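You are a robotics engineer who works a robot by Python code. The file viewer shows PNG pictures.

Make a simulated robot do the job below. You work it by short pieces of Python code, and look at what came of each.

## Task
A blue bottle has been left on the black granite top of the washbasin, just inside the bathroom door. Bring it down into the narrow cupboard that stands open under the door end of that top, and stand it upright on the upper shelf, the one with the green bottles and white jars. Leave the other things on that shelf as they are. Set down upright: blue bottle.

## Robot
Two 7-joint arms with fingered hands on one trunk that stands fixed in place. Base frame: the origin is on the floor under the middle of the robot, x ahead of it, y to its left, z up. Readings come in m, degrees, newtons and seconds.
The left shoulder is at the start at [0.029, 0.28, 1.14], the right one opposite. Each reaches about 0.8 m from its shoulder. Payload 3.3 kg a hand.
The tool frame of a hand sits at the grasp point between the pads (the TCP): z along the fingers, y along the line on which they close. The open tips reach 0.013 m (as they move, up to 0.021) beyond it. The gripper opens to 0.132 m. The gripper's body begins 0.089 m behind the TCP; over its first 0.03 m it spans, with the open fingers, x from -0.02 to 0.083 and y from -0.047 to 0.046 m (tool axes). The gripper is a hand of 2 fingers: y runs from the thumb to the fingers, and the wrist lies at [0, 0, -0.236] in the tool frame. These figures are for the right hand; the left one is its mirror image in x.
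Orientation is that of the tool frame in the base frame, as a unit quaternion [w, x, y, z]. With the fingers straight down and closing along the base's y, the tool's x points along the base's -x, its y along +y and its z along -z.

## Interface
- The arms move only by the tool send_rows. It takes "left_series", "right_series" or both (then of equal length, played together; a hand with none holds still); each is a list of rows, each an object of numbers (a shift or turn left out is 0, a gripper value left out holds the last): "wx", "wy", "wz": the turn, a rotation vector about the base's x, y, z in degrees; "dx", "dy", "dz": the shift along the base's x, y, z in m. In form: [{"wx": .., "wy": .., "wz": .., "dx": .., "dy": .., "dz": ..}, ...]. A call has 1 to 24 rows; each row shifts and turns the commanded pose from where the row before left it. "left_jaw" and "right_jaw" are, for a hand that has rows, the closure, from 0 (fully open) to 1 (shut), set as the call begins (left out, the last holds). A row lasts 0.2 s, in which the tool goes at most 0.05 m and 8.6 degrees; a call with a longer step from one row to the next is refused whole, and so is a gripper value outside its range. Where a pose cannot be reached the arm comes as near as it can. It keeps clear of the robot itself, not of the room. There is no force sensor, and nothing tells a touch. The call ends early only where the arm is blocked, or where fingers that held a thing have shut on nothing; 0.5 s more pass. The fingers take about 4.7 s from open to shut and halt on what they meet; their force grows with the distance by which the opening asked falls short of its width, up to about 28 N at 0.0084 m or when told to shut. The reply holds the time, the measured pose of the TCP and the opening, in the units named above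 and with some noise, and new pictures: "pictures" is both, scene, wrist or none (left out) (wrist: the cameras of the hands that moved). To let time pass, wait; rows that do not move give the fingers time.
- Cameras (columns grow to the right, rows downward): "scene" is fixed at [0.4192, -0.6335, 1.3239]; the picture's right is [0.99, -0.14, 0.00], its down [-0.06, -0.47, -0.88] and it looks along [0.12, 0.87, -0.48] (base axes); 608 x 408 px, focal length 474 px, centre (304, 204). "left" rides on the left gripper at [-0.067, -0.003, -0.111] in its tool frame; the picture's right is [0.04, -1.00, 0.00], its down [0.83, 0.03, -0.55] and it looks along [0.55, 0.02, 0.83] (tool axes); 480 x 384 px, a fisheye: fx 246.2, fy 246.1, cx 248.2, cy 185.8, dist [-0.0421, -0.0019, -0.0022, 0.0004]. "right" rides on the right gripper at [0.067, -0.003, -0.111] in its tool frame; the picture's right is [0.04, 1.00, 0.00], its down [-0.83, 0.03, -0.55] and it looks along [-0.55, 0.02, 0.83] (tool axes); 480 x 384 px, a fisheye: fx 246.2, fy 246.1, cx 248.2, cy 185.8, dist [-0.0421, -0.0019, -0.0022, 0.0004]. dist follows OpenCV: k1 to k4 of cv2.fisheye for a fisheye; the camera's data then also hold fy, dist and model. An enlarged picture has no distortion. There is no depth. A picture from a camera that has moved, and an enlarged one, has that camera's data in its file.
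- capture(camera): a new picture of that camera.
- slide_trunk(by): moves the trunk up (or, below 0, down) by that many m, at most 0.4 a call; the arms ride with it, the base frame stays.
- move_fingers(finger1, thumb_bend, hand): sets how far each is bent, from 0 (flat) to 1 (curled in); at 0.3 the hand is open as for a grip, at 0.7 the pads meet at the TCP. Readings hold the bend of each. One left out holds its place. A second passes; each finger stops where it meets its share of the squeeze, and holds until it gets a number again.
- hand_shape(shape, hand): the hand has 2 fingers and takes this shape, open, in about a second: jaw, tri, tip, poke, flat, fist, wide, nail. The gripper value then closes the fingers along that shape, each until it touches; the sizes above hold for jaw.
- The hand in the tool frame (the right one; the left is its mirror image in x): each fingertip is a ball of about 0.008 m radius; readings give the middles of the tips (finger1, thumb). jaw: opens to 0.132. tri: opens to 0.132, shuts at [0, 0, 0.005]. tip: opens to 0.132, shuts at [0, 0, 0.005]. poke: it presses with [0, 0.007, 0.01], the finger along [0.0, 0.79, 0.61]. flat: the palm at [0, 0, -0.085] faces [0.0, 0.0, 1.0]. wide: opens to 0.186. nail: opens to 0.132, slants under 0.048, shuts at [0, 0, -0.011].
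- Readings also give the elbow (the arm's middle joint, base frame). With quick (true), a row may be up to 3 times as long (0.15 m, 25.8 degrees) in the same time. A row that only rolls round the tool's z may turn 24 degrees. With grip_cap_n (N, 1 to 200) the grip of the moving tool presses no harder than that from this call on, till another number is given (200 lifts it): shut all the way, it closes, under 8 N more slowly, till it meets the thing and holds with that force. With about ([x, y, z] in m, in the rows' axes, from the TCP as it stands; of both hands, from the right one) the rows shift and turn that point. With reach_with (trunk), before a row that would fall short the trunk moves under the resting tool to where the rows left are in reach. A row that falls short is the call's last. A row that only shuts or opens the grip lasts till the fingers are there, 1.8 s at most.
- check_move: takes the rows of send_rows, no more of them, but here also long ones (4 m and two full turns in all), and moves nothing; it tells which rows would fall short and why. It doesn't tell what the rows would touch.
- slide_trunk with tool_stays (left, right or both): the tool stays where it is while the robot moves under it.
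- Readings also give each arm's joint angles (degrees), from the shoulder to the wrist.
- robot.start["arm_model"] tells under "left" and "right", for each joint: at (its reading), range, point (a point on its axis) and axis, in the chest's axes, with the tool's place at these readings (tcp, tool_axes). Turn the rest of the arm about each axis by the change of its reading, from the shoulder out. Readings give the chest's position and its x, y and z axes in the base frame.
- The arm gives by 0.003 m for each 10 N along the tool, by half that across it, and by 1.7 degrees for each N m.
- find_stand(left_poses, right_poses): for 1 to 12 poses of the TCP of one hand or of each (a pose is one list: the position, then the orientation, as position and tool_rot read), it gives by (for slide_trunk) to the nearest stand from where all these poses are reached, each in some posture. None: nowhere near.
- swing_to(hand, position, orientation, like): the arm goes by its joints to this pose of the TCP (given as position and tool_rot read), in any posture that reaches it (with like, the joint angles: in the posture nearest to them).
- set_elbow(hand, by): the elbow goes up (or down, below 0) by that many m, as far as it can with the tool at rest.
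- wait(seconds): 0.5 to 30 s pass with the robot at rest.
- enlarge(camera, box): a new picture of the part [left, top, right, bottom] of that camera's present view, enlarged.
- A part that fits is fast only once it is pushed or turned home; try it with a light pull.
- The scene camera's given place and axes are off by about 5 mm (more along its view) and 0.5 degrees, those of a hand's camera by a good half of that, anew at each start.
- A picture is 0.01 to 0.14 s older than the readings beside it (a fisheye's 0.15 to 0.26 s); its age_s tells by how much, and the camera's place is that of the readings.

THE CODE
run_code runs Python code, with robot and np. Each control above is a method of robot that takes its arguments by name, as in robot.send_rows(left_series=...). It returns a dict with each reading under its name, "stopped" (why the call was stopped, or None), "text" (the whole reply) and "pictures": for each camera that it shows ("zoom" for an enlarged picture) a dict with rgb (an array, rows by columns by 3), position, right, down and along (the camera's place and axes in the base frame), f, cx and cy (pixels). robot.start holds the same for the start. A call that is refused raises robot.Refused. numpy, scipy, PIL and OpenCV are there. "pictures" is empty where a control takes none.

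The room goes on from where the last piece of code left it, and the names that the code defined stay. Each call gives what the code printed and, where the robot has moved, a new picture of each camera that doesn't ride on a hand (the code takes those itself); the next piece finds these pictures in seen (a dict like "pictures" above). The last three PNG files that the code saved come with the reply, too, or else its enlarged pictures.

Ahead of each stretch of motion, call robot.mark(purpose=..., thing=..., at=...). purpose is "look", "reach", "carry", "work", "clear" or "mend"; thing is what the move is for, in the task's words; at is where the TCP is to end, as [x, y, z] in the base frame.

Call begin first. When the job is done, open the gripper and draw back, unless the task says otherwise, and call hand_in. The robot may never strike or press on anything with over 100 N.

Request:
begin()

```text
The code runs in /workdir/runs/start0.
t: 0.0
left_position: [0.3513, 0.2817, 1.1262]
left_tool_rot: [-0.001, -0.001, 1.0, 0.0]
left_finger_gap: 0.1321
left_shape: jaw
left_bend: [0.3, 0.3]
left_fingertips: [[0.0, 0.074, 0.0057], [0.0001, -0.0755, 0.0046]]
left_joint angles: [160.4, 22.9, -132.2, 94.8, -83.8, 58.3, -129.1]
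left_elbow: [0.1482, 0.3741, 1.3899]
right_position: [0.4263, -0.1521, 1.1289]
right_tool_rot: [-0.001, 0.0, 1.0, 0.0]
right_finger_gap: 0.1321
right_shape: jaw
right_bend: [0.3, 0.3]
right_fingertips: [[-0.0003, 0.0736, 0.0049], [-0.0003, -0.0737, 0.005]]
right_joint angles: [147.9, -10.0, -144.1, 57.9, -81.8, 77.2, 43.6]
right_elbow: [0.2078, -0.2137, 1.3591]
trunk travel left (down, up): [-0.422, 0.339]
chest position: [0.0134, 0.0024, 1.1405]
chest axes: [[0.9989, 0.0002, -0.0466], [-0.0002, 1.0, -0.0009], [0.0466, 0.0009, 0.9989]]
at 0 s; pictures: scene
```

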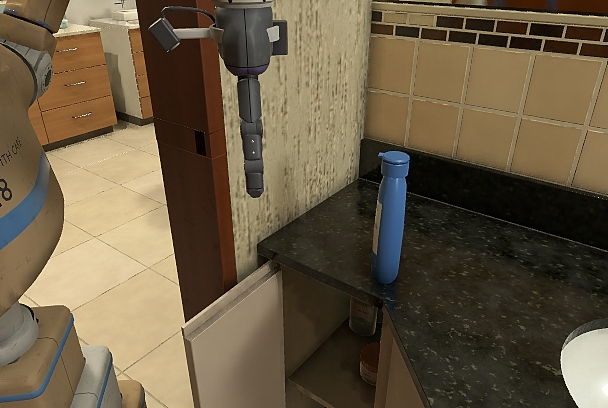

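```python
from PIL import Image
import json
print({k:v for k,v in robot.start.items() if k not in ('pictures','text')})
P={}
for c in ['scene','left','right']:
    r=robot.capture(camera=c)
    p=r['pictures'][c]; P[c]=p
    print(c,{k:v for k,v in p.items() if k!='rgb'})
    im=Image.fromarray(p['rgb']); im=im.resize((im.width*2,im.height*2),Image.LANCZOS); im.save(f'{c}0.png')
```

```text
{'stopped': None, 't': 0.0, 'left_position': [0.3513, 0.2817, 1.1262], 'left_tool_rot': [-0.001, -0.001, 1.0, 0.0], 'left_finger_gap': 0.1321, 'left_shape': 'jaw', 'left_bend': [0.3, 0.3], 'left_fingertips': [[0.0, 0.074, 0.0057], [0.0001, -0.0755, 0.0046]], 'left_joint angles': [160.4, 22.9, -132.2, 94.8, -83.8, 58.3, -129.1], 'left_elbow': [0.1482, 0.3741, 1.3899], 'right_position': [0.4263, -0.1521, 1.1289], 'right_tool_rot': [-0.001, 0.0, 1.0, 0.0], 'right_finger_gap': 0.1321, 'right_shape': 'jaw', 'right_bend': [0.3, 0.3], 'right_fingertips': [[-0.0003, 0.0736, 0.0049], [-0.0003, -0.0737, 0.005]], 'right_joint angles': [147.9, -10.0, -144.1, 57.9, -81.8, 77.2, 43.6], 'right_elbow': [0.2078, -0.2137, 1.3591], 'trunk travel left (down, up)': [-0.422, 0.339], 'chest position': [0.0134, 0.0024, 1.1405], 'chest axes': [[0.9989, 0.0002, -0.0466], [-0.0002, 1.0, -0.0009], [0.0466, 0.0009, 0.9989]], 'arm_model': {'left': {'at': [160.43, 22.93, -132.18, 94.77, -83.77, 58.32, -129.1], 'range': [[-66.0, 170.0], [-23.0, 147.0], [-147.0, 147.0], [2.0, 144.0], [-84.0, 84.0], [-115.0, 115.0], [-172.0, 172.0]], 'point': [[0.0159, 0.2132, 0.001], [0.0159, 0.2792, 0.0011], [0.0426, 0.3132, 0.077], [0.1255, 0.3732, 0.2556], [0.2747, 0.2415, 0.2756], [0.3232, 0.2795, 0.2408], [0.3259, 0.2796, 0.1859]], 'axis': [[0.0, -1.0, -0.0009], [-0.9434, -0.0003, 0.3316], [-0.3054, -0.3889, -0.8692], [0.6123,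 0.6189, -0.492], [-0.365, -0.3308, -0.8703], [-0.6307, 0.7754, -0.0303], [-0.0491, -0.001, 0.9988]], 'slides': [False, False, False, False, False, False, False], 'tcp': [0.3348, 0.2798, 0.0047], 'tool_axes': [[-0.9988, -0.001, -0.0491], [-0.001, 1.0, 0.0009], [0.0491, 0.001, -0.9988]]}, 'right': {'at': [147.88, -10.0, -144.09, 57.89, -81.81, 77.23, 43.59], 'range': [[-66.0, 170.0], [-23.0, 147.0], [-147.0, 147.0], [2.0, 144.0], [-84.0, 84.0], [-115.0, 115.0], [-172.0, 172.0]], 'point': [[0.016, -0.2151, 0.0006], [0.016, -0.2812, 0.0006], [0.0614, -0.2661, 0.0736], [0.1855, -0.2145, 0.2295], [0.3496, -0.1039, 0.259], [0.3978, -0.1539, 0.2457], [0.4005, -0.1538, 0.1908]], 'axis': [[0.0, -1.0, -0.0009], [0.8488, 0.0005, -0.5287], [0.5207, 0.1729, 0.8361], [-0.5722, 0.7975, 0.1914], [0.1043, -0.1608, 0.9815], [0.7236, 0.6892, 0.0361], [0.0491, 0.0007, -0.9988]], 'slides': [False, False, False, False, False, False, False], 'tcp': [0.4094, -0.1537, 0.0096], 'tool_axes': [[-0.9988, 0.0003, -0.0491], [0.0002, 1.0, 0.0007], [0.0491, 0.0007, -0.9988]]}}}
scene {'position': array([ 0.4192, -0.6335,  1.3239]), 'right': array([ 0.9908, -0.135 ,  0.    ]), 'down': array([-0.0643, -0.4716, -0.8795]), 'along': array([ 0.1188,  0.8714, -0.4759]), 'f': 473.5, 'cx': 304.0, 'cy': 204.0, 'age_s': 0.113}
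left {'position': array([0.4195, 0.2802, 1.2375]), 'right': array([-3.920e-02, -9.992e-01,  9.000e-04]), 'down': array([-0.8322,  0.0331,  0.5535]), 'along': array([-0.5531,  0.0209, -0.8329]), 'f': 246.2, 'cx': 248.2, 'cy': 185.8, 'fy': 246.1, 'dist': array([-0.0421, -0.0019, -0.0022,  0.0004]), 'model': 'fisheye', 'age_s': 0.2}
right {'position': array([ 0.3586, -0.1546,  1.2394]), 'right': array([-4.160e-02,  9.992e-01, -5.000e-04]), 'down': array([0.8328, 0.035 , 0.5525]), 'along': array([ 0.552 ,  0.0226, -0.8336]), 'f': 246.2, 'cx': 248.2, 'cy': 185.8, 'fy': 246.1, 'dist': array([-0.0421, -0.0019, -0.0022,  0.0004]), 'model': 'fisheye', 'age_s': 0.186}
at 0 s; pictures: scene0.png, left0.png, right0.png
```

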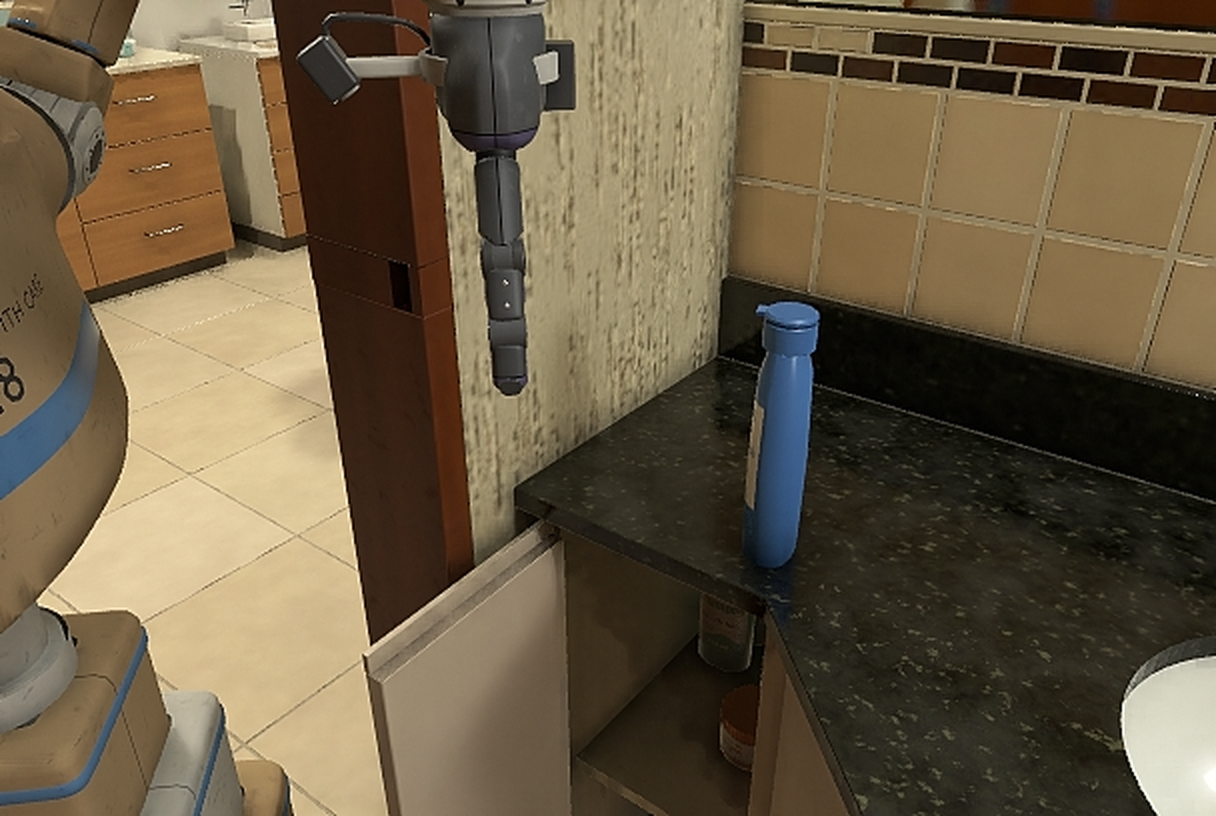

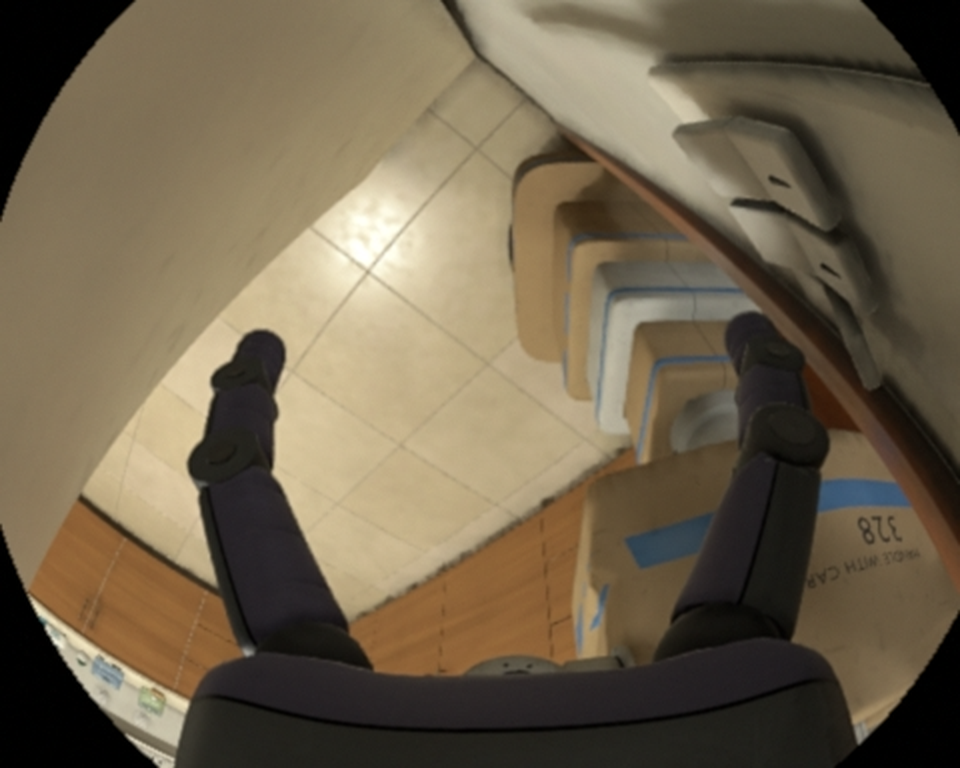

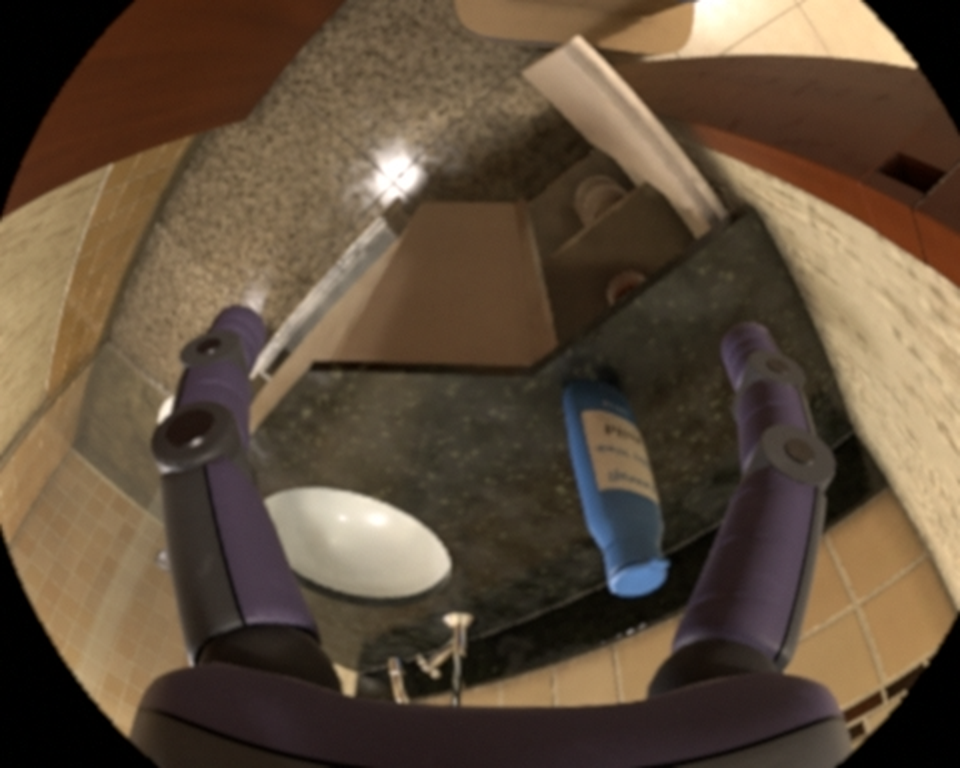

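```python
Z={}
def zoom(cam,box,name):
    r=robot.enlarge(camera=cam,box=box)
    p=r['pictures']['zoom']; Z[name]=p
    print(name,p['rgb'].shape,{k:v for k,v in p.items() if k!='rgb'})
    Image.fromarray(p['rgb']).save(name+'.png')
    return p
zoom('scene',[320,140,460,300],'s_bottle')
zoom('scene',[170,220,440,408],'s_cup')
zoom('right',[220,0,420,200],'r_cup')
```

```text
s_bottle (408, 608, 3) {'position': array([ 0.4192, -0.6335,  1.3239]), 'right': array([ 0.9908, -0.135 ,  0.    ]), 'down': array([-0.0643, -0.4716, -0.8795]), 'along': array([ 0.1188,  0.8714, -0.4759]), 'f': 1207.5, 'cx': 84.7, 'cy': 163.2, 'age_s': 0.113}
s_cup (408, 608, 3) {'position': array([ 0.4192, -0.6335,  1.3239]), 'right': array([ 0.9908, -0.135 ,  0.    ]), 'down': array([-0.0643, -0.4716, -0.8795]), 'along': array([ 0.1188,  0.8714, -0.4759]), 'f': 1027.6, 'cx': 301.8, 'cy': -34.7, 'age_s': 0.113}
r_cup (480, 480, 3) {'position': array([ 0.3586, -0.1546,  1.2394]), 'right': array([-4.160e-02,  9.992e-01, -5.000e-04]), 'down': array([0.8328, 0.035 , 0.5525]), 'along': array([ 0.552 ,  0.0226, -0.8336]), 'f': 325.6, 'cx': 53.2, 'cy': 456.4, 'age_s': 0.186}
at 0 s; pictures: s_bottle.png, s_cup.png, r_cup.png
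```

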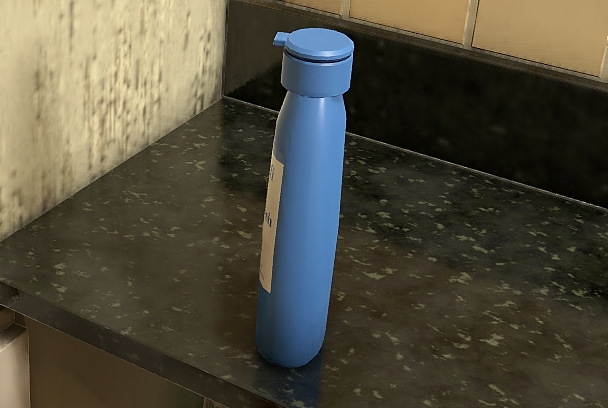

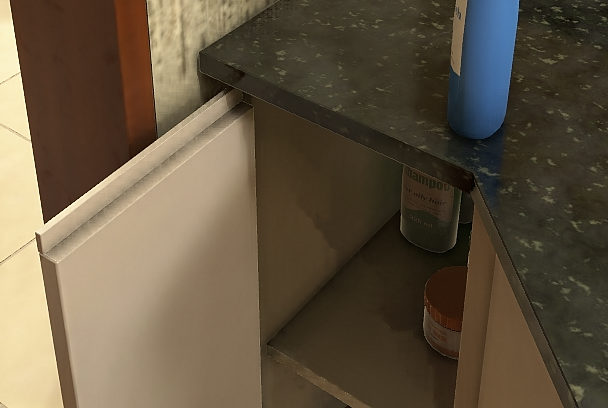

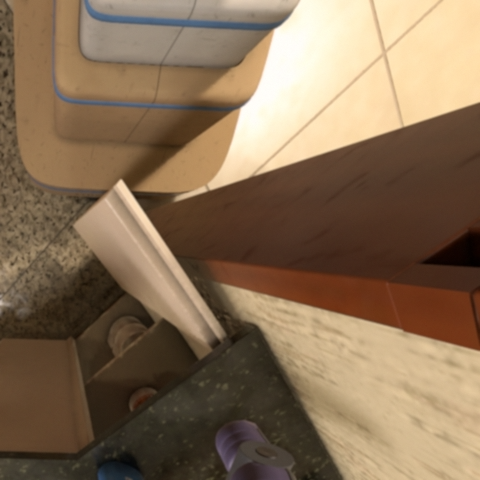

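```python
import cv2
def ray(p,u,v):
    if p.get('model')=='fisheye':
        K=np.array([[p['f'],0,p['cx']],[0,p['fy'],p['cy']],[0,0,1.]])
        x,y=cv2.fisheye.undistortPoints(np.array([[[u,v]]],float),K,np.array(p['dist'],float))[0,0]
    else:
        x=(u-p['cx'])/p['f']; y=(v-p['cy'])/p['f']
    d=x*p['right']+y*p['down']+p['along']
    return np.array(p['position']),d/np.linalg.norm(d)
def proj(p,X):
    d=np.asarray(X,float)-p['position']
    c=np.array([d@p['right'],d@p['down'],d@p['along']])
    if p.get('model')=='fisheye':
        r=np.hypot(c[0],c[1]); th=np.arctan2(r,c[2]); k=p['dist']
        td=th*(1+k[0]*th**2+k[1]*th**4+k[2]*th**6+k[3]*th**8)
        return np.array([p['cx']+p['f']*td*c[0]/r,p['cy']+p['fy']*td*c[1]/r])
    return np.array([p['cx']+p['f']*c[0]/c[2],p['cy']+p['f']*c[1]/c[2]])
def tri(*obs):
    A=np.zeros((3,3));b=np.zeros(3);R=[]
    for p,u,v in obs:
        o,d=ray(p,u,v);M=np.eye(3)-np.outer(d,d);A+=M;b+=M@o;R.append((o,d))
    X=np.linalg.solve(A,b)
    return X.round(4),[round(float(np.linalg.norm(np.cross(X-o,d))),4) for o,d in R]
def atz(p,u,v,z):
    o,d=ray(p,u,v);return (o+d*(z-o[2])/d[2]).round(4)
def show(p,name,s=2,gamma=0.6):
    a=(255*(p['rgb']/255.)**gamma).astype(np.uint8)
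    im=Image.fromarray(a); im=im.resize((int(im.width*s),int(im.height*s)),Image.LANCZOS); im.save(name+'.png')
p=zoom('right',[250,60,390,200],'r_cup2'); show(p,'r_cup2')
p=zoom('right',[250,175,380,305],'r_bot'); show(p,'r_bot')
p=zoom('scene',[240,230,440,408],'s_cup2'); show(p,'s_cup2')
```

```text
r_cup2 (480, 480, 3) {'position': array([ 0.3586, -0.1546,  1.2394]), 'right': array([-4.160e-02,  9.992e-01, -5.000e-04]), 'down': array([0.8328, 0.035 , 0.5525]), 'along': array([ 0.552 ,  0.0226, -0.8336]), 'f': 639.5, 'cx': -4.8, 'cy': 433.7, 'age_s': 0.186}
r_bot (480, 480, 3) {'position': array([ 0.3586, -0.1546,  1.2394]), 'right': array([-4.160e-02,  9.992e-01, -5.000e-04]), 'down': array([0.8328, 0.035 , 0.5525]), 'along': array([ 0.552 ,  0.0226, -0.8336]), 'f': 717.2, 'cx': -5.3, 'cy': 38.0, 'age_s': 0.186}
s_cup2 (408, 608, 3) {'position': array([ 0.4192, -0.6335,  1.3239]), 'right': array([ 0.9908, -0.135 ,  0.    ]), 'down': array([-0.0643, -0.4716, -0.8795]), 'along': array([ 0.1188,  0.8714, -0.4759]), 'f': 1085.4, 'cx': 221.5, 'cy': -59.6, 'age_s': 0.113}
at 0 s; pictures: r_cup2.png, r_bot.png, s_cup2.png
```

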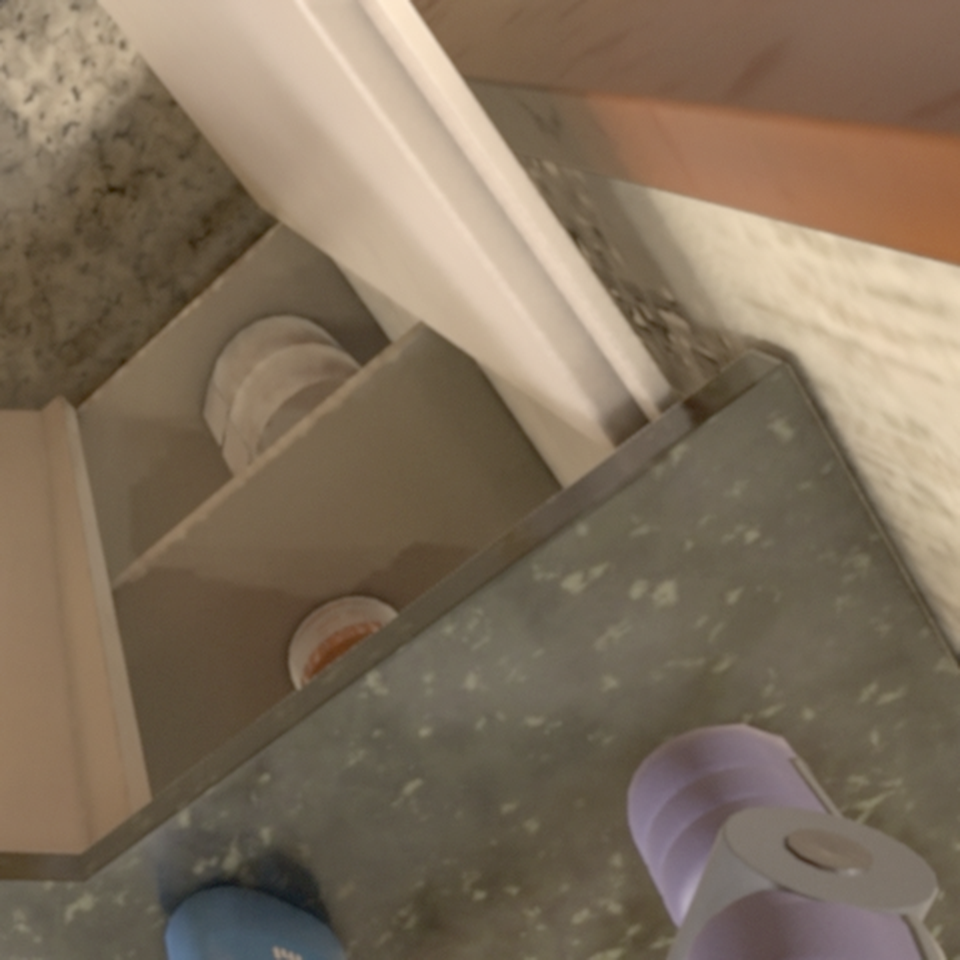

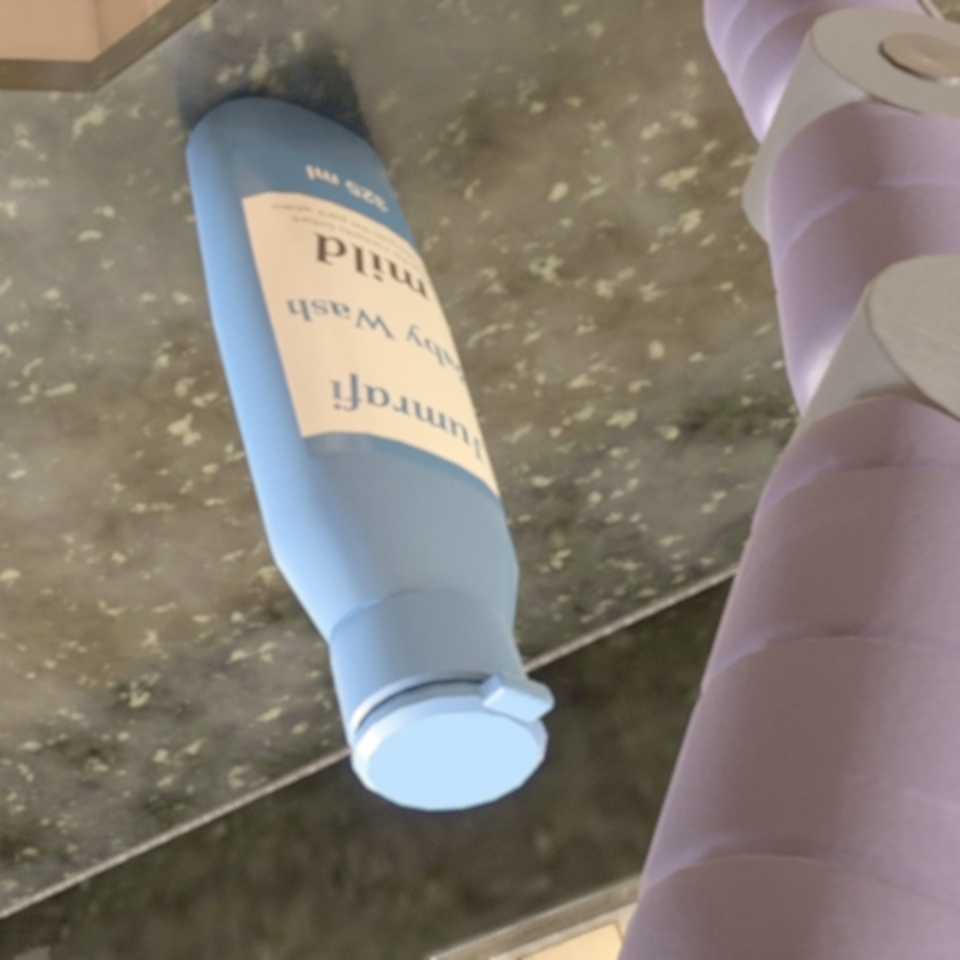

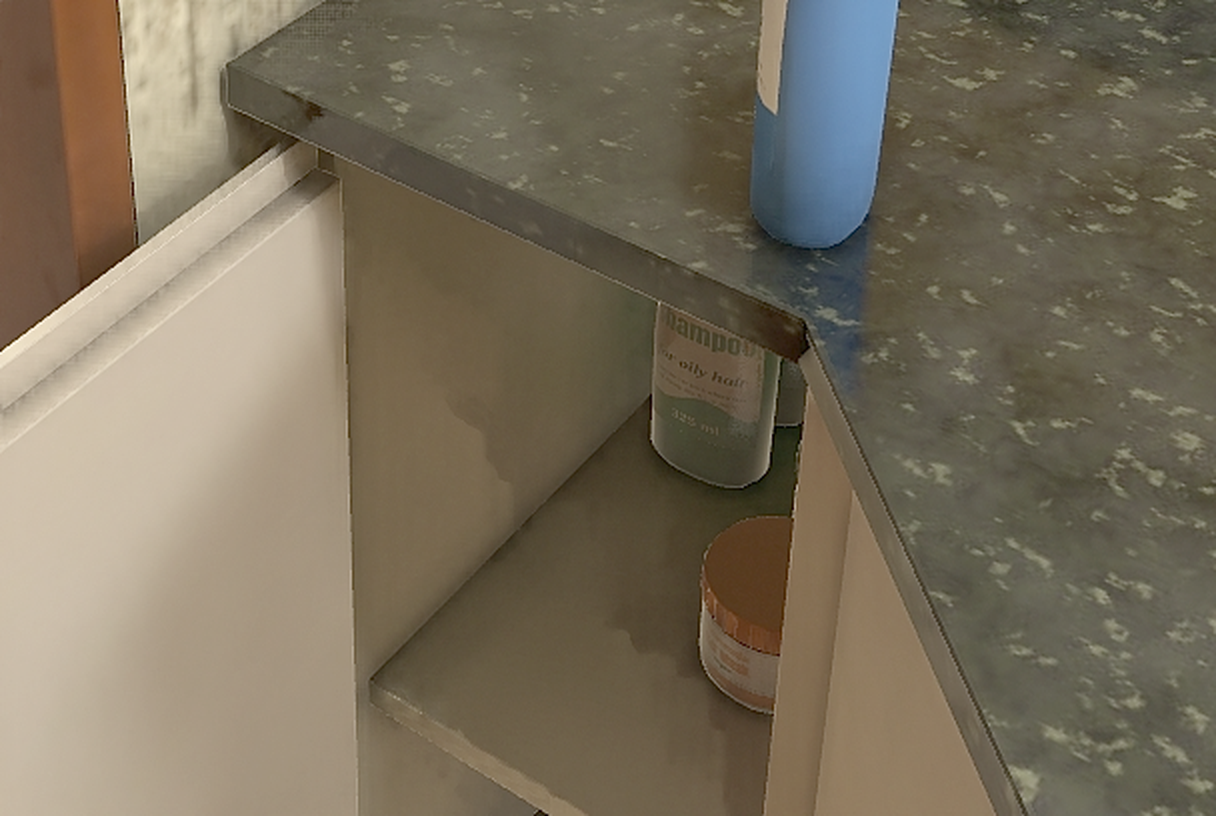

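```python
S2=Z['s_cup2'];R2=Z['r_cup2'];RB=Z['r_bot'];SB=Z['s_bottle'];S1=Z['s_cup'];R1=Z['r_cup']
print('counter left top',tri((S2,228/2,66/2),(R2,785/2,361/2)))
print('counter left bot',tri((S2,228/2,107/2),(R2,752/2,349/2)))
print('counter kink top',tri((S2,806/2,321/2),(R2,85/2,880/2)))
print('counter kink bot',tri((S2,802/2,362/2),(R2,81/2,853/2)))
print('bottle cap',tri((SB,320,41),(RB,450/2,760/2)))
print('label low corner',tri((S2,778/2,115/2),(RB,242/2,197/2)))
print('label up corner',tri((SB,283,164),(RB,303/2,436/2)))
print('tab',tri((SB,280,36),(RB,518/2,700/2)))
print('door tip',tri((S1,37,233),(R1,121,180)))
for z in [0.40,0.42,0.44,0.46,0.48,0.5,0.52,0.54]:
    print(z,'S corner',atz(S2,371/2,681/2,z),atz(S2,585/2,815/2,z),'side',atz(S2,648/2,400/2,z),'R',atz(R2,422/2,324/2,z),atz(R2,113/2,590/2,z),'side',atz(R2,475/2,360/2,z),atz(R2,562/2,488/2,z))
```

```text
counter left top (array([0.4303, 0.0704, 0.8641]), [0.0017, 0.0017])
counter left bot (array([0.4301, 0.0704, 0.8455]), [0.0009, 0.0009])
counter kink top (array([ 0.6072, -0.1114,  0.8702]), [0.0002, 0.0002])
counter kink bot (array([ 0.607 , -0.1118,  0.8535]), [0.0004, 0.0004])
bottle cap (array([ 0.6275, -0.0512,  1.0734]), [0.0019, 0.0019])
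label low corner (array([ 0.6045, -0.074 ,  0.9246]), [0.0001, 0.0001])
label up corner (array([ 0.6057, -0.0725,  1.0098]), [0.0009, 0.0009])
tab (array([ 0.6078, -0.0421,  1.0732]), [0.0015, 0.0015])
door tip (array([ 0.3107, -0.0923,  0.8369]), [0.0026, 0.0026])
0.4 S corner [0.4911 0.1772 0.4   ] [0.5878 0.0798 0.4   ] side [0.6844 0.3706 0.4   ] R [0.5033 0.1164 0.4   ] [ 0.682  -0.0571  0.4   ] side [0.5227 0.1541 0.4   ] [0.5995 0.2314 0.4   ]
0.42 S corner [0.4895 0.1596 0.42  ] [0.5842 0.0643 0.42  ] side [0.6787 0.3489 0.42  ] R [0.4998 0.1099 0.42  ] [ 0.6743 -0.0594  0.42  ] side [0.5188 0.1468 0.42  ] [0.5938 0.2222 0.42  ]
0.44 S corner [0.488  0.1421 0.44  ] [0.5805 0.0489 0.44  ] side [0.6729 0.3272 0.44  ] R [0.4964 0.1034 0.44  ] [ 0.6666 -0.0617  0.44  ] side [0.5149 0.1394 0.44  ] [0.588 0.213 0.44 ]
0.46 S corner [0.4864 0.1245 0.46  ] [0.5769 0.0335 0.46  ] side [0.6672 0.3054 0.46  ] R [0.4929 0.097  0.46  ] [ 0.6589 -0.064   0.46  ] side [0.511  0.1321 0.46  ] [0.5823 0.2038 0.46  ]
0.48 S corner [0.4848 0.107  0.48  ] [0.5732 0.018  0.48  ] side [0.6614 0.2837 0.48  ] R [0.4895 0.0905 0.48  ] [ 0.6512 -0.0664  0.48  ] side [0.5071 0.1247 0.48  ] [0.5766 0.1946 0.48  ]
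0.5 S corner [0.4833 0.0894 0.5   ] [0.5696 0.0026 0.5   ] side [0.6557 0.262  0.5   ] R [0.486  0.0841 0.5   ] [ 0.6435 -0.0687  0.5   ] side [0.5032 0.1174 0.5   ] [0.5708 0.1854 0.5   ]
0.52 S corner [0.4817 0.0719 0.52  ] [ 0.5659 -0.0129  0.52  ] side [0.65   0.2402 0.52  ] R [0.4826 0.0776 0.52  ] [ 0.6358 -0.071   0.52  ] side [0.4992 0.11   0.52  ] [0.5651 0.1762 0.52  ]
0.54 S corner [0.4802 0.0543 0.54  ] [ 0.5623 -0.0283  0.54  ] side [0.6442 0.2185 0.54  ] R [0.4791 0.0712 0.54  ] [ 0.6281 -0.0733  0.54  ] side [0.4953 0.1027 0.54  ] [0.5593 0.167  0.54  ]
at 0 s; pictures: none, as the robot has not moved
```

```python
def projN(p,X):
    d=X-p['position']
    c=np.stack([d@p['right'],d@p['down'],d@p['along']],-1)
    if p.get('model')=='fisheye':
        r=np.hypot(c[...,0],c[...,1])+1e-12; th=np.arctan2(r,c[...,2]); k=p['dist']
        td=th*(1+k[0]*th**2+k[1]*th**4+k[2]*th**6+k[3]*th**8)
        u=p['cx']+p['f']*td*c[...,0]/r; v=p['cy']+p['fy']*td*c[...,1]/r
        bad=th>1.4
    else:
        u=p['cx']+p['f']*c[...,0]/c[...,2]; v=p['cy']+p['f']*c[...,1]/c[...,2]; bad=c[...,2]<=0
    u=np.where(bad,-10,u);v=np.where(bad,-10,v)
    return u,v
def ortho(p,z,xr,yr,name,res=0.002,step=0.1,gamma=0.7):
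    xs=np.arange(xr[1],xr[0],-res); ys=np.arange(yr[1],yr[0],-res)
    X=np.stack(np.broadcast_arrays(xs[:,None],ys[None,:],z),-1)
    u,v=projN(p,X)
    im=cv2.remap(p['rgb'],u.astype(np.float32),v.astype(np.float32),cv2.INTER_CUBIC)
    im=(255*(im/255.)**gamma).astype(np.uint8).copy()
    for x in np.arange(np.ceil(xr[0]/step)*step,xr[1],step):
        r=int((xr[1]-x)/res); cv2.line(im,(0,r),(im.shape[1],r),(0,200,0),1); cv2.putText(im,f'x{x:.2f}',(0,r-2),0,0.4,(255,255,0))
    for y in np.arange(np.ceil(yr[0]/step)*step,yr[1],step):
        c=int((yr[1]-y)/res); cv2.line(im,(c,0),(c,im.shape[0]),(0,200,0),1); cv2.putText(im,f'{y:.2f}',(c+2,12),0,0.4,(255,255,0))
    Image.fromarray(im).save(name+'.png')
ortho(P['left'],0,(-0.6,1.2),(-0.6,1.2),'oL')
ortho(P['right'],0,(-0.6,1.2),(-1.3,0.5),'oR')
p=zoom('left',[260,0,480,260],'l_sw'); show(p,'l_sw',gamma=0.8)
```

```text
l_sw (480, 480, 3) {'position': array([0.4195, 0.2802, 1.2375]), 'right': array([-3.920e-02, -9.992e-01,  9.000e-04]), 'down': array([-0.8322,  0.0331,  0.5535]), 'along': array([-0.5531,  0.0209, -0.8329]), 'f': 180.1, 'cx': 93.5, 'cy': 386.1, 'age_s': 0.2}
at 0 s; pictures: oL.png, oR.png, l_sw.png
```

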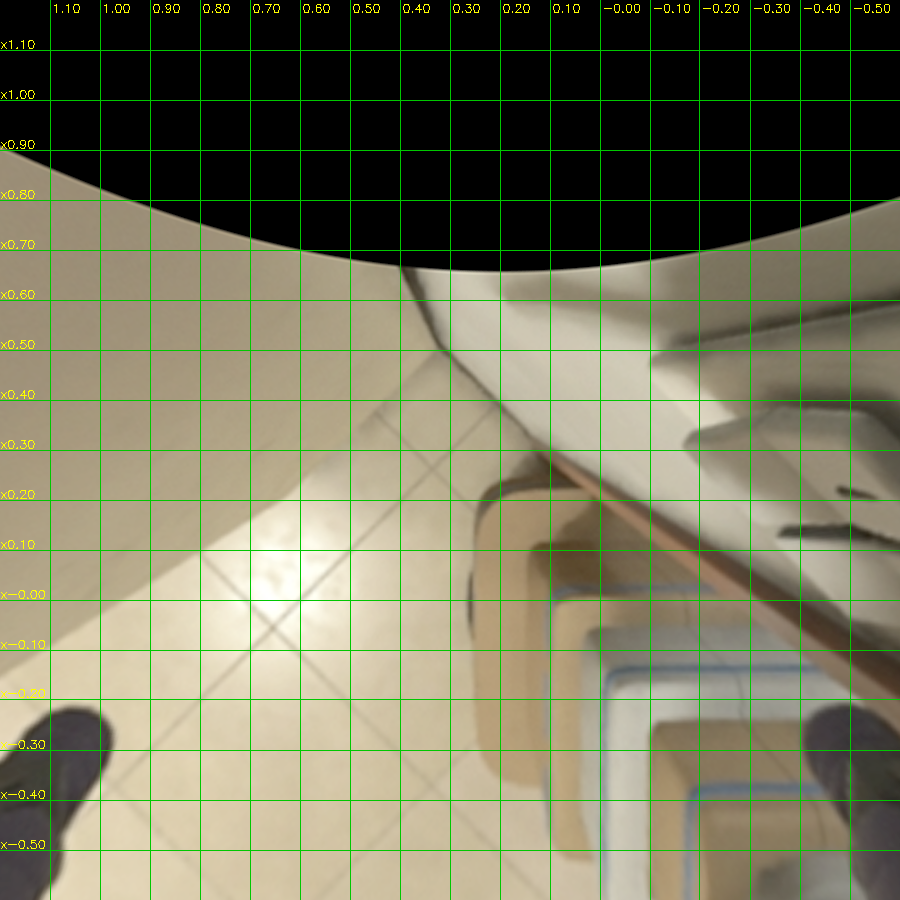

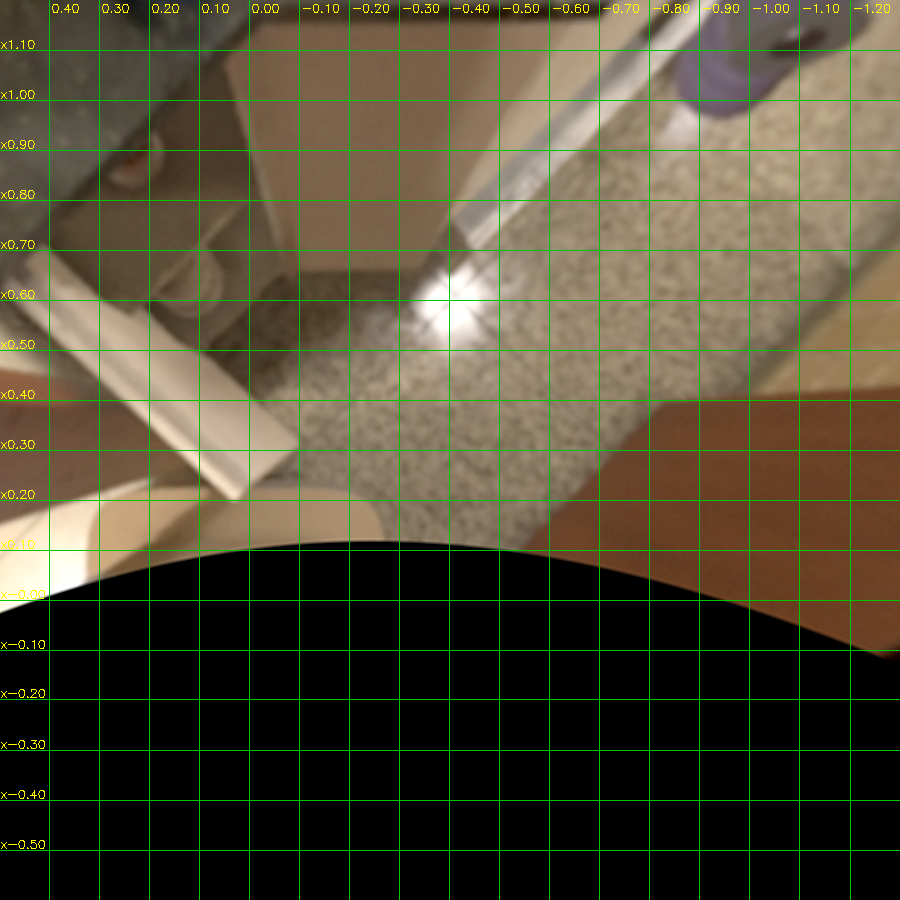

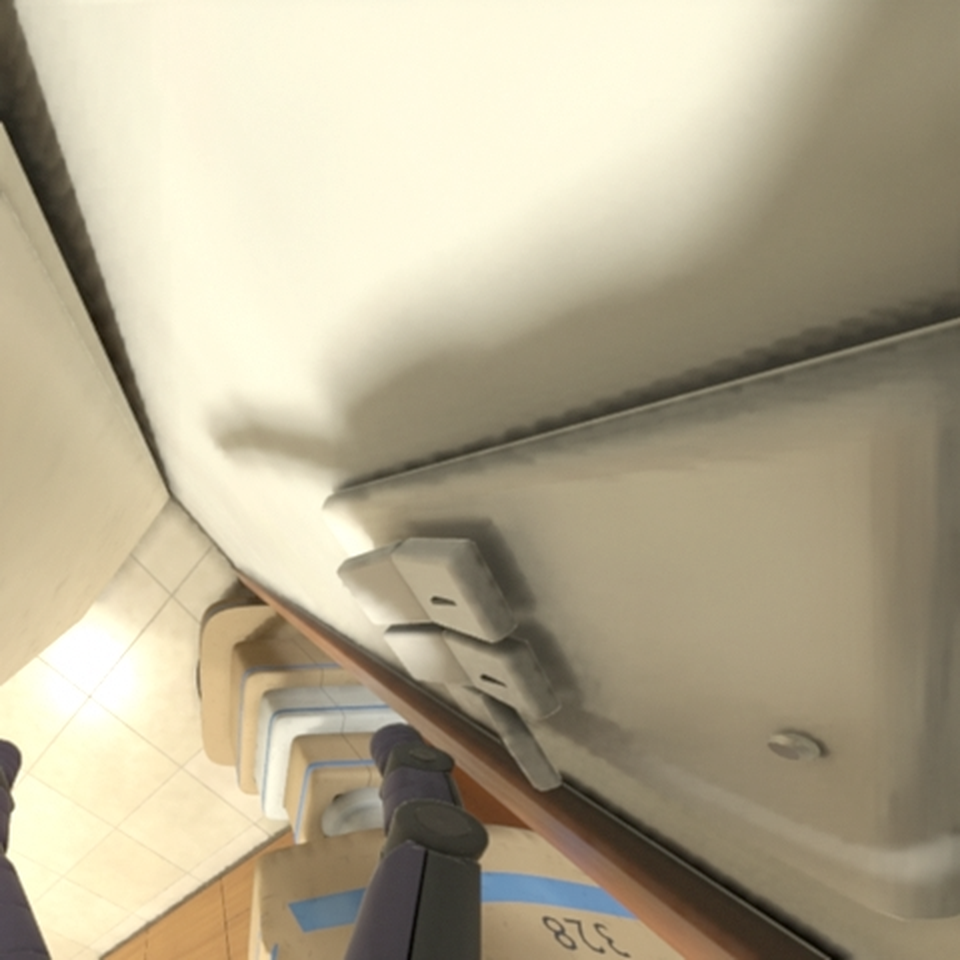

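```python
from scipy.spatial.transform import Rotation as Rot, Slerp
from scipy.optimize import least_squares
s2=np.sqrt(.5)
def uv(X): X=np.asarray(X); return np.round([(X[0]+X[1])*s2,(X[1]-X[0])*s2,X[2]],4)
def xyz(u,v,z): return np.array([(u-v)*s2,(u+v)*s2,z])
def atv(p,a,b,v):
    o,d=ray(p,a,b); n=np.array([-s2,s2,0]); return o+d*(v-o@n)/(d@n)
def atu(p,a,b,u):
    o,d=ray(p,a,b); n=np.array([s2,s2,0]); return o+d*(u-o@n)/(d@n)
L=Z['l_sw']
print('floor corner',uv(atz(L,168/2,497/2,0)),uv(atz(L,236/2,570/2,0)),uv(atz(L,85/2,615/2,0)))
for a,b in [(330,495),(959,318),(800,745),(930,915),(470,540),(510,630),(555,710)]:
    print('plate',uv(atv(L,a/2,b/2,-0.13)))
print('door tip',uv([0.3107,-0.0923,0.8369]))
print('door top outer',uv(atz(S2,285/2,140/2,0.837)),uv(atz(S2,0,352/2,0.837)),uv(atz(R2,672/2,388/2,0.837)),uv(atz(R2,410/2,0,0.837)))
print('door inner edge',[uv(atz(S2,340/2,178/2,z)) for z in (0.82,0.81)],[uv(atz(S1,56,263,z)) for z in (0.82,0.81)],[uv(atz(R2,612/2,440/2,z)) for z in (0.82,0.81)],[uv(atz(R2,305/2,0,z)) for z in (0.82,0.81)])
print('shelf corner',uv(atz(S2,371/2,681/2,0.503)),uv(atz(S2,648/2,400/2,0.503)),uv(atz(R2,113/2,590/2,0.503)))
print('jar base S',[uv(atz(S2,a/2,b/2,0.503)) for a,b in [(703,668),(725,697),(770,713)]])
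print('jar base R',[uv(atz(R2,a/2,b/2,0.503)) for a,b in [(290,660),(310,615),(355,597),(395,610)]])
print('green base S',[uv(atz(S2,a/2,b/2,0.503)) for a,b in [(652,443),(690,475),(735,488),(768,468),(790,426)]])
print('right edge',[uv(atu(R2,a/2,b/2,0.385)) for a,b in [(75,408),(113,590),(150,795)]],[uv(atu(S2,a/2,b/2,0.385)) for a,b in [(806,390),(765,815)]])
p=zoom('scene',[350,140,440,220],'sb_up'); show(p,'sb_up',gamma=0.8)
p=zoom('scene',[345,210,435,295],'sb_lo'); show(p,'sb_lo',gamma=0.7)
```

```text
floor corner [ 0.5875 -0.1239  0.    ] [ 0.3227 -0.1309  0.    ] [0.5848 0.2827 0.    ]
plate [ 0.4728 -0.13    1.119 ]
plate [ 0.4734 -0.13    1.211 ]
plate [ 0.4321 -0.13    1.2029]
plate [ 0.4061 -0.13    1.2119]
plate [ 0.4592 -0.13    1.1657]
plate [ 0.4372 -0.13    1.163 ]
plate [ 0.4124 -0.13    1.1632]
door tip [ 0.1544 -0.285   0.8369]
door top outer [ 0.3605 -0.2786  0.837 ] [ 0.2095 -0.2828  0.837 ] [ 0.3519 -0.2742  0.837 ] [ 0.215  -0.2797  0.837 ]
door inner edge [array([ 0.372 , -0.2961,  0.82  ]), array([ 0.3824, -0.2872,  0.81  ])] [array([ 0.1558, -0.3036,  0.82  ]), array([ 0.1619, -0.2949,  0.81  ])] [array([ 0.3627, -0.2921,  0.82  ]), array([ 0.3678, -0.2905,  0.81  ])] [array([ 0.1986, -0.2972,  0.82  ]), array([ 0.1999, -0.2956,  0.81  ])]
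shelf corner [ 0.403  -0.2802  0.503 ] [ 0.6459 -0.2801  0.503 ] [ 0.4054 -0.503   0.503 ]
jar base S [array([ 0.5046, -0.4011,  0.503 ]), array([ 0.4961, -0.4182,  0.503 ]), array([ 0.5007, -0.4396,  0.503 ])]
jar base R [array([ 0.5155, -0.451 ,  0.503 ]), array([ 0.4992, -0.4247,  0.503 ]), array([ 0.5081, -0.398 ,  0.503 ]), array([ 0.5316, -0.3847,  0.503 ])]
green base S [array([ 0.6187, -0.3   ,  0.503 ]), array([ 0.6106, -0.3289,  0.503 ]), array([ 0.6167, -0.3526,  0.503 ]), array([ 0.64 , -0.359,  0.503]), array([ 0.6752, -0.3525,  0.503 ])]
right edge [array([ 0.385 , -0.4913,  0.1623]), array([ 0.385 , -0.4921,  0.5605]), array([ 0.385 , -0.4952,  0.7828])] [array([ 0.385 , -0.4947,  0.8102]), array([ 0.385 , -0.496 ,  0.5926])]
sb_up (408, 608, 3) {'position': array([ 0.4192, -0.6335,  1.3239]), 'right': array([ 0.9908, -0.135 ,  0.    ]), 'down': array([-0.0643, -0.4716, -0.8795]), 'along': array([ 0.1188,  0.8714, -0.4759]), 'f': 2414.9, 'cx': -160.1, 'cy': 326.4, 'age_s': 0.113}
sb_lo (408, 608, 3) {'position': array([ 0.4192, -0.6335,  1.3239]), 'right': array([ 0.9908, -0.135 ,  0.    ]), 'down': array([-0.0643, -0.4716, -0.8795]), 'along': array([ 0.1188,  0.8714, -0.4759]), 'f': 2272.9, 'cx': -108.8, 'cy': -28.8, 'age_s': 0.113}
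at 0 s; pictures: sb_up.png, sb_lo.png
```

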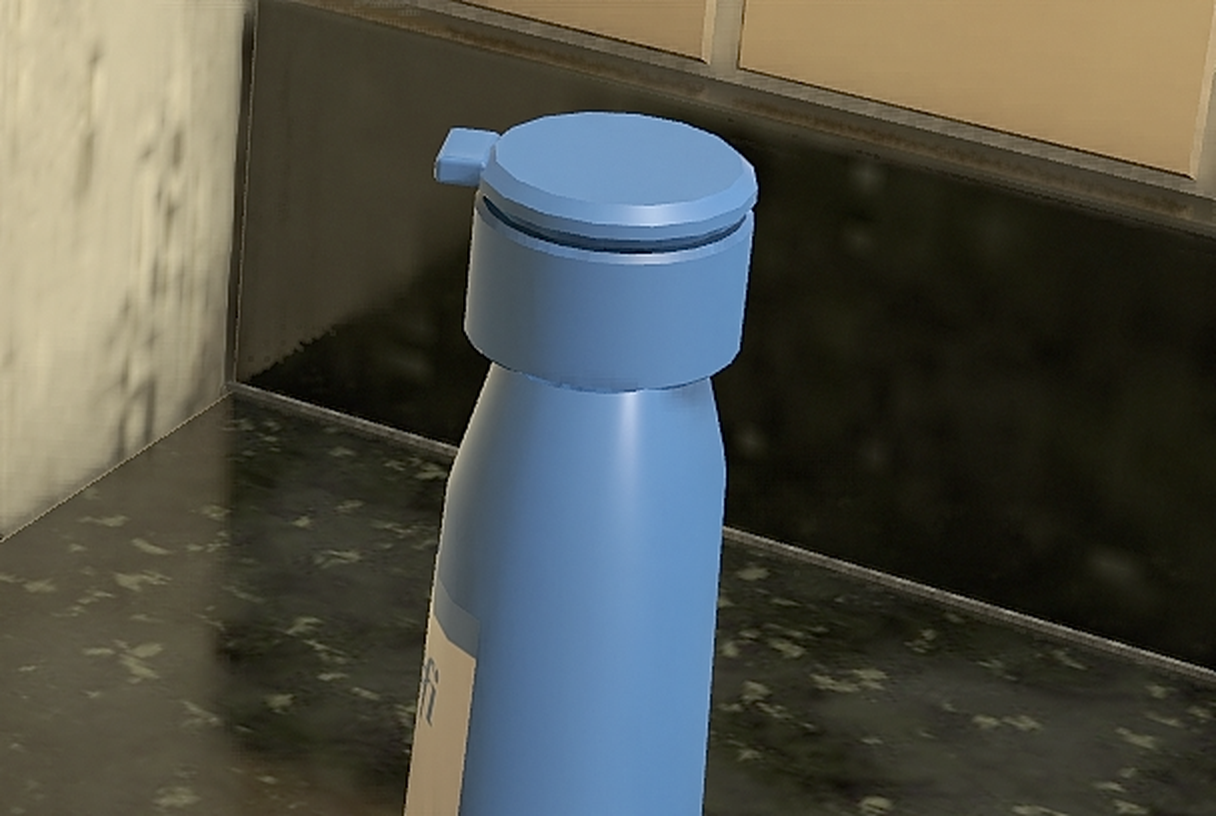

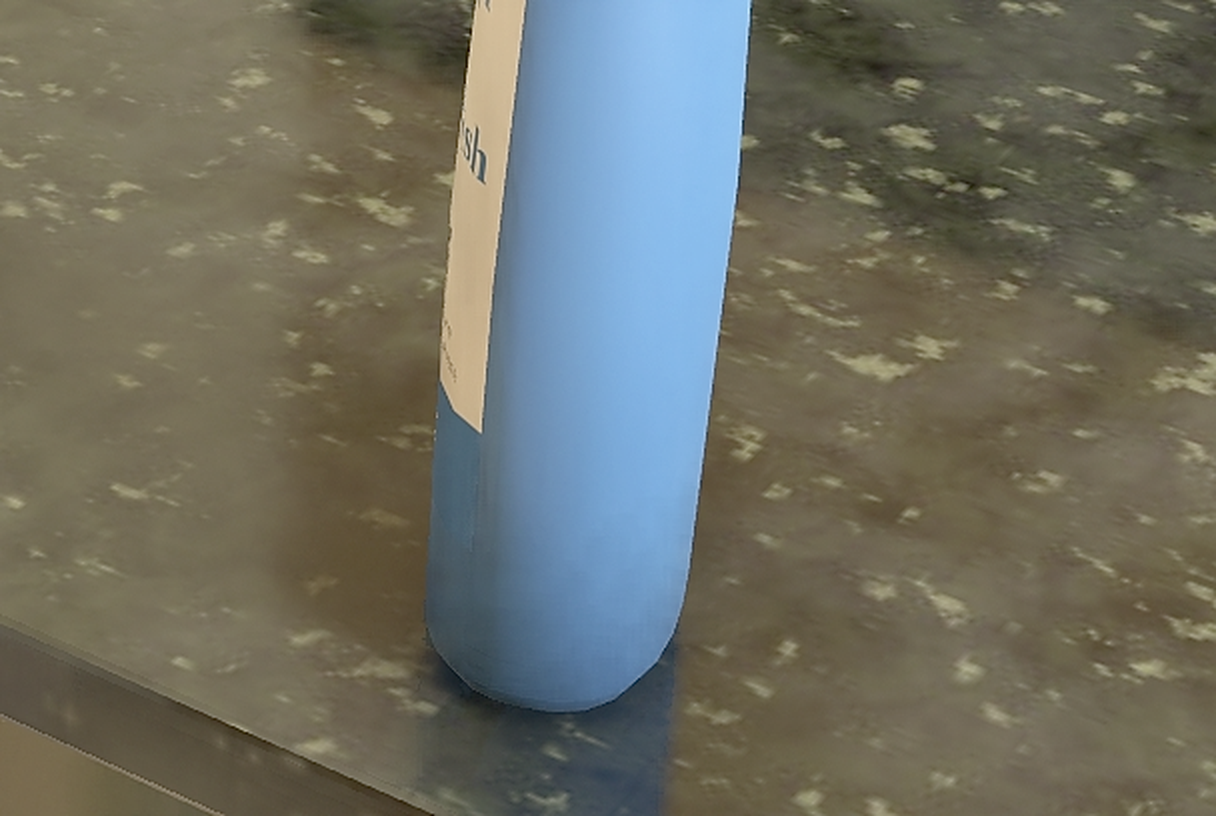

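```python
U=Z['sb_up'];LO=Z['sb_lo']
c,_=tri((U,620/2,158/2),(RB,450/2,760/2));print(c,_)
cs=atz(U,620/2,158/2,c[2]);cr=atz(RB,450/2,760/2,c[2]);print(cs,cr)
for dz in (0,-0.001,-0.002):
    a=atz(U,453/2,128/2,c[2]+dz);b=atz(U,439/2,157/2,c[2]+dz);m=(a+b)/2-cs
    print('S edge',np.degrees(np.arctan2(*(a-b)[1::-1])),'dir',np.degrees(np.arctan2(m[1],m[0]))-90,np.linalg.norm(m))
    a=atz(RB,551/2,702/2,c[2]+dz);b=atz(RB,502/2,685/2,c[2]+dz);m=(a+b)/2-cr
    print('R edge',np.degrees(np.arctan2(*(a-b)[1::-1])),'dir',np.degrees(np.arctan2(m[1],m[0]))-90,np.linalg.norm(m))
def side(p,a,b,cc):
    o,d=ray(p,a,b);h=d[:2]/np.linalg.norm(d[:2]);n=np.array([-h[1],h[0]])
    t=(cc[:2]-o[:2])@h/np.linalg.norm(d[:2]);X=o+t*d
    return round(np.degrees(np.arctan2(h[1],h[0])),1),round((X[:2]-cc[:2])@n,4),round(X[2],3)
for p,a,b in [(U,470,280),(U,745,300),(U,445,500),(U,724,500),(U,407,800),(U,702,800),(LO,452,200),(LO,736,200),(LO,430,560),(LO,690,560)]: print('S',side(p,a/2,b/2,cs))
for a,b in [(186,160),(380,160),(215,330),(440,290),(250,470),(497,490),(273,555),(518,570),(335,680),(517,650)]: print('R',side(RB,a/2,b/2,cr))
print('base',[atz(LO,a/2,b/2,0.87) for a,b in [(445,668),(480,695),(550,712),(610,700),(660,660)]],[atz(RB,a/2,b/2,0.87) for a,b in [(195,128),(225,101),(270,97),(320,113),(365,138)]])

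AM=robot.start['arm_model']
def fk(q,hand='right'):
    m=AM[hand];R=np.eye(3);t=np.zeros(3);pts=[]
    for i in range(7):
        p=np.array(m['point'][i]);a=np.array(m['axis'][i]);a=a/np.linalg.norm(a)
        pts.append(R@p+t)
        Ri=Rot.from_rotvec(a*np.radians(q[i]-m['at'][i])).as_matrix()
        t=R@(p-Ri@p)+t;R=R@Ri
    return R@np.array(m['tcp'])+t,R@np.array(m['tool_axes']).T,np.array(pts)
st=robot.start
def fkb(q,cp,ca,hand='right'):
    C=np.array(ca).T;p,R,pts=fk(q,hand);return C@p+cp,C@R,pts@C.T+cp
print(fkb(st['right_joint angles'],np.array(st['chest position']),st['chest axes']))
print(fkb(st['left_joint angles'],np.array(st['chest position']),st['chest axes'],'left'))
```

```text
[ 0.6272 -0.0513  1.074 ] [0.0015, 0.0015]
[ 0.6254 -0.0548  1.074 ] [ 0.63   -0.0502  1.074 ]
S edge 64.14813745793995 dir 68.67928693363712 0.02324058949338415
R edge 65.15761089454479 dir 66.71127461653353 0.025040167731067636
S edge 64.14813745793943 dir 62.62037177316233 0.023614084780062963
R edge 64.92558065818436 dir 63.595440782756725 0.02396925113556958
S edge 64.37800405539284 dir 56.771719200801215 0.024171522500661714
R edge 64.69862137458037 dir 60.5335517248798 0.023058404107830104
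S (np.float64(72.1), np.float64(0.0185), np.float64(1.055))
S (np.float64(68.7), np.float64(-0.0184), np.float64(1.055))
S (np.float64(72.2), np.float64(0.0194), np.float64(1.021))
S (np.float64(68.6), np.float64(-0.0186), np.float64(1.025))
S (np.float64(72.4), np.float64(0.0212), np.float64(0.972))
S (np.float64(68.5), np.float64(-0.0204), np.float64(0.977))
S (np.float64(72.4), np.float64(0.0219), np.float64(0.951))
S (np.float64(68.4), np.float64(-0.0212), np.float64(0.956))
S (np.float64(72.3), np.float64(0.0207), np.float64(0.882))
S (np.float64(68.5), np.float64(-0.0206), np.float64(0.888))
R (np.float64(15.2), np.float64(-0.0296), np.float64(0.863))
R (np.float64(26.7), np.float64(0.0288), np.float64(0.888))
R (np.float64(15.0), np.float64(-0.0305), np.float64(0.943))
R (np.float64(27.3), np.float64(0.0315), np.float64(0.948))
R (np.float64(15.5), np.float64(-0.0283), np.float64(0.993))
R (np.float64(26.4), np.float64(0.0272), np.float64(1.015))
R (np.float64(15.8), np.float64(-0.0268), np.float64(1.019))
R (np.float64(26.1), np.float64(0.0255), np.float64(1.036))
R (np.float64(17.3), np.float64(-0.019), np.float64(1.053))
R (np.float64(24.9), np.float64(0.0197), np.float64(1.054))
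base [array([ 0.6055, -0.0616,  0.87  ]), array([ 0.6092, -0.0693,  0.87  ]), array([ 0.6191, -0.075 ,  0.87  ]), array([ 0.6295, -0.0733,  0.87  ]), array([ 0.6407, -0.0643,  0.87  ])] [array([ 0.6202, -0.0787,  0.87  ]), array([ 0.6095, -0.0706,  0.87  ]), array([ 0.6074, -0.0568,  0.87  ]), array([ 0.6128, -0.0402,  0.87  ]), array([ 0.6218, -0.0243,  0.87  ])]
(array([ 0.4229159 , -0.15135546,  1.13125119]), array([[-9.99987652e-01,  1.41507477e-04,  3.13083500e-03],
       [ 1.63316623e-04,  1.00000041e+00, -7.37736924e-04],
       [-3.13137976e-03, -7.58383366e-04, -9.99987978e-01]]), array([[ 0.02945338, -0.21269626,  1.14054733],
       [ 0.02946658, -0.27879626,  1.14060682],
       [ 0.07819071, -0.26362149,  1.2114143 ],
       [ 0.20935926, -0.21186031,  1.36135804],
       [ 0.37463758, -0.10121382,  1.38309703],
       [ 0.42218226, -0.1512156 ,  1.36763177],
       [ 0.42235551, -0.15119463,  1.31266632]]))
(array([0.34787685, 0.28246815, 1.12903901]), array([[-0.99999064, -0.00143151,  0.00161508],
       [-0.00151638,  0.99999926,  0.00145825],
       [-0.0016164 ,  0.00139355, -0.99999106]]), array([[0.02928647, 0.21560408, 1.14056608],
       [0.02927795, 0.28160417, 1.14060657],
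       [0.05952445, 0.31563571, 1.21514895],
       [0.15075301, 0.37571657, 1.38961164],
       [0.30073749, 0.24402684, 1.40248757],
       [0.34750153, 0.28205983, 1.36542022],
       [0.34759146, 0.28218502, 1.31045472]]))
at 0 s; pictures: none, as the robot has not moved
```

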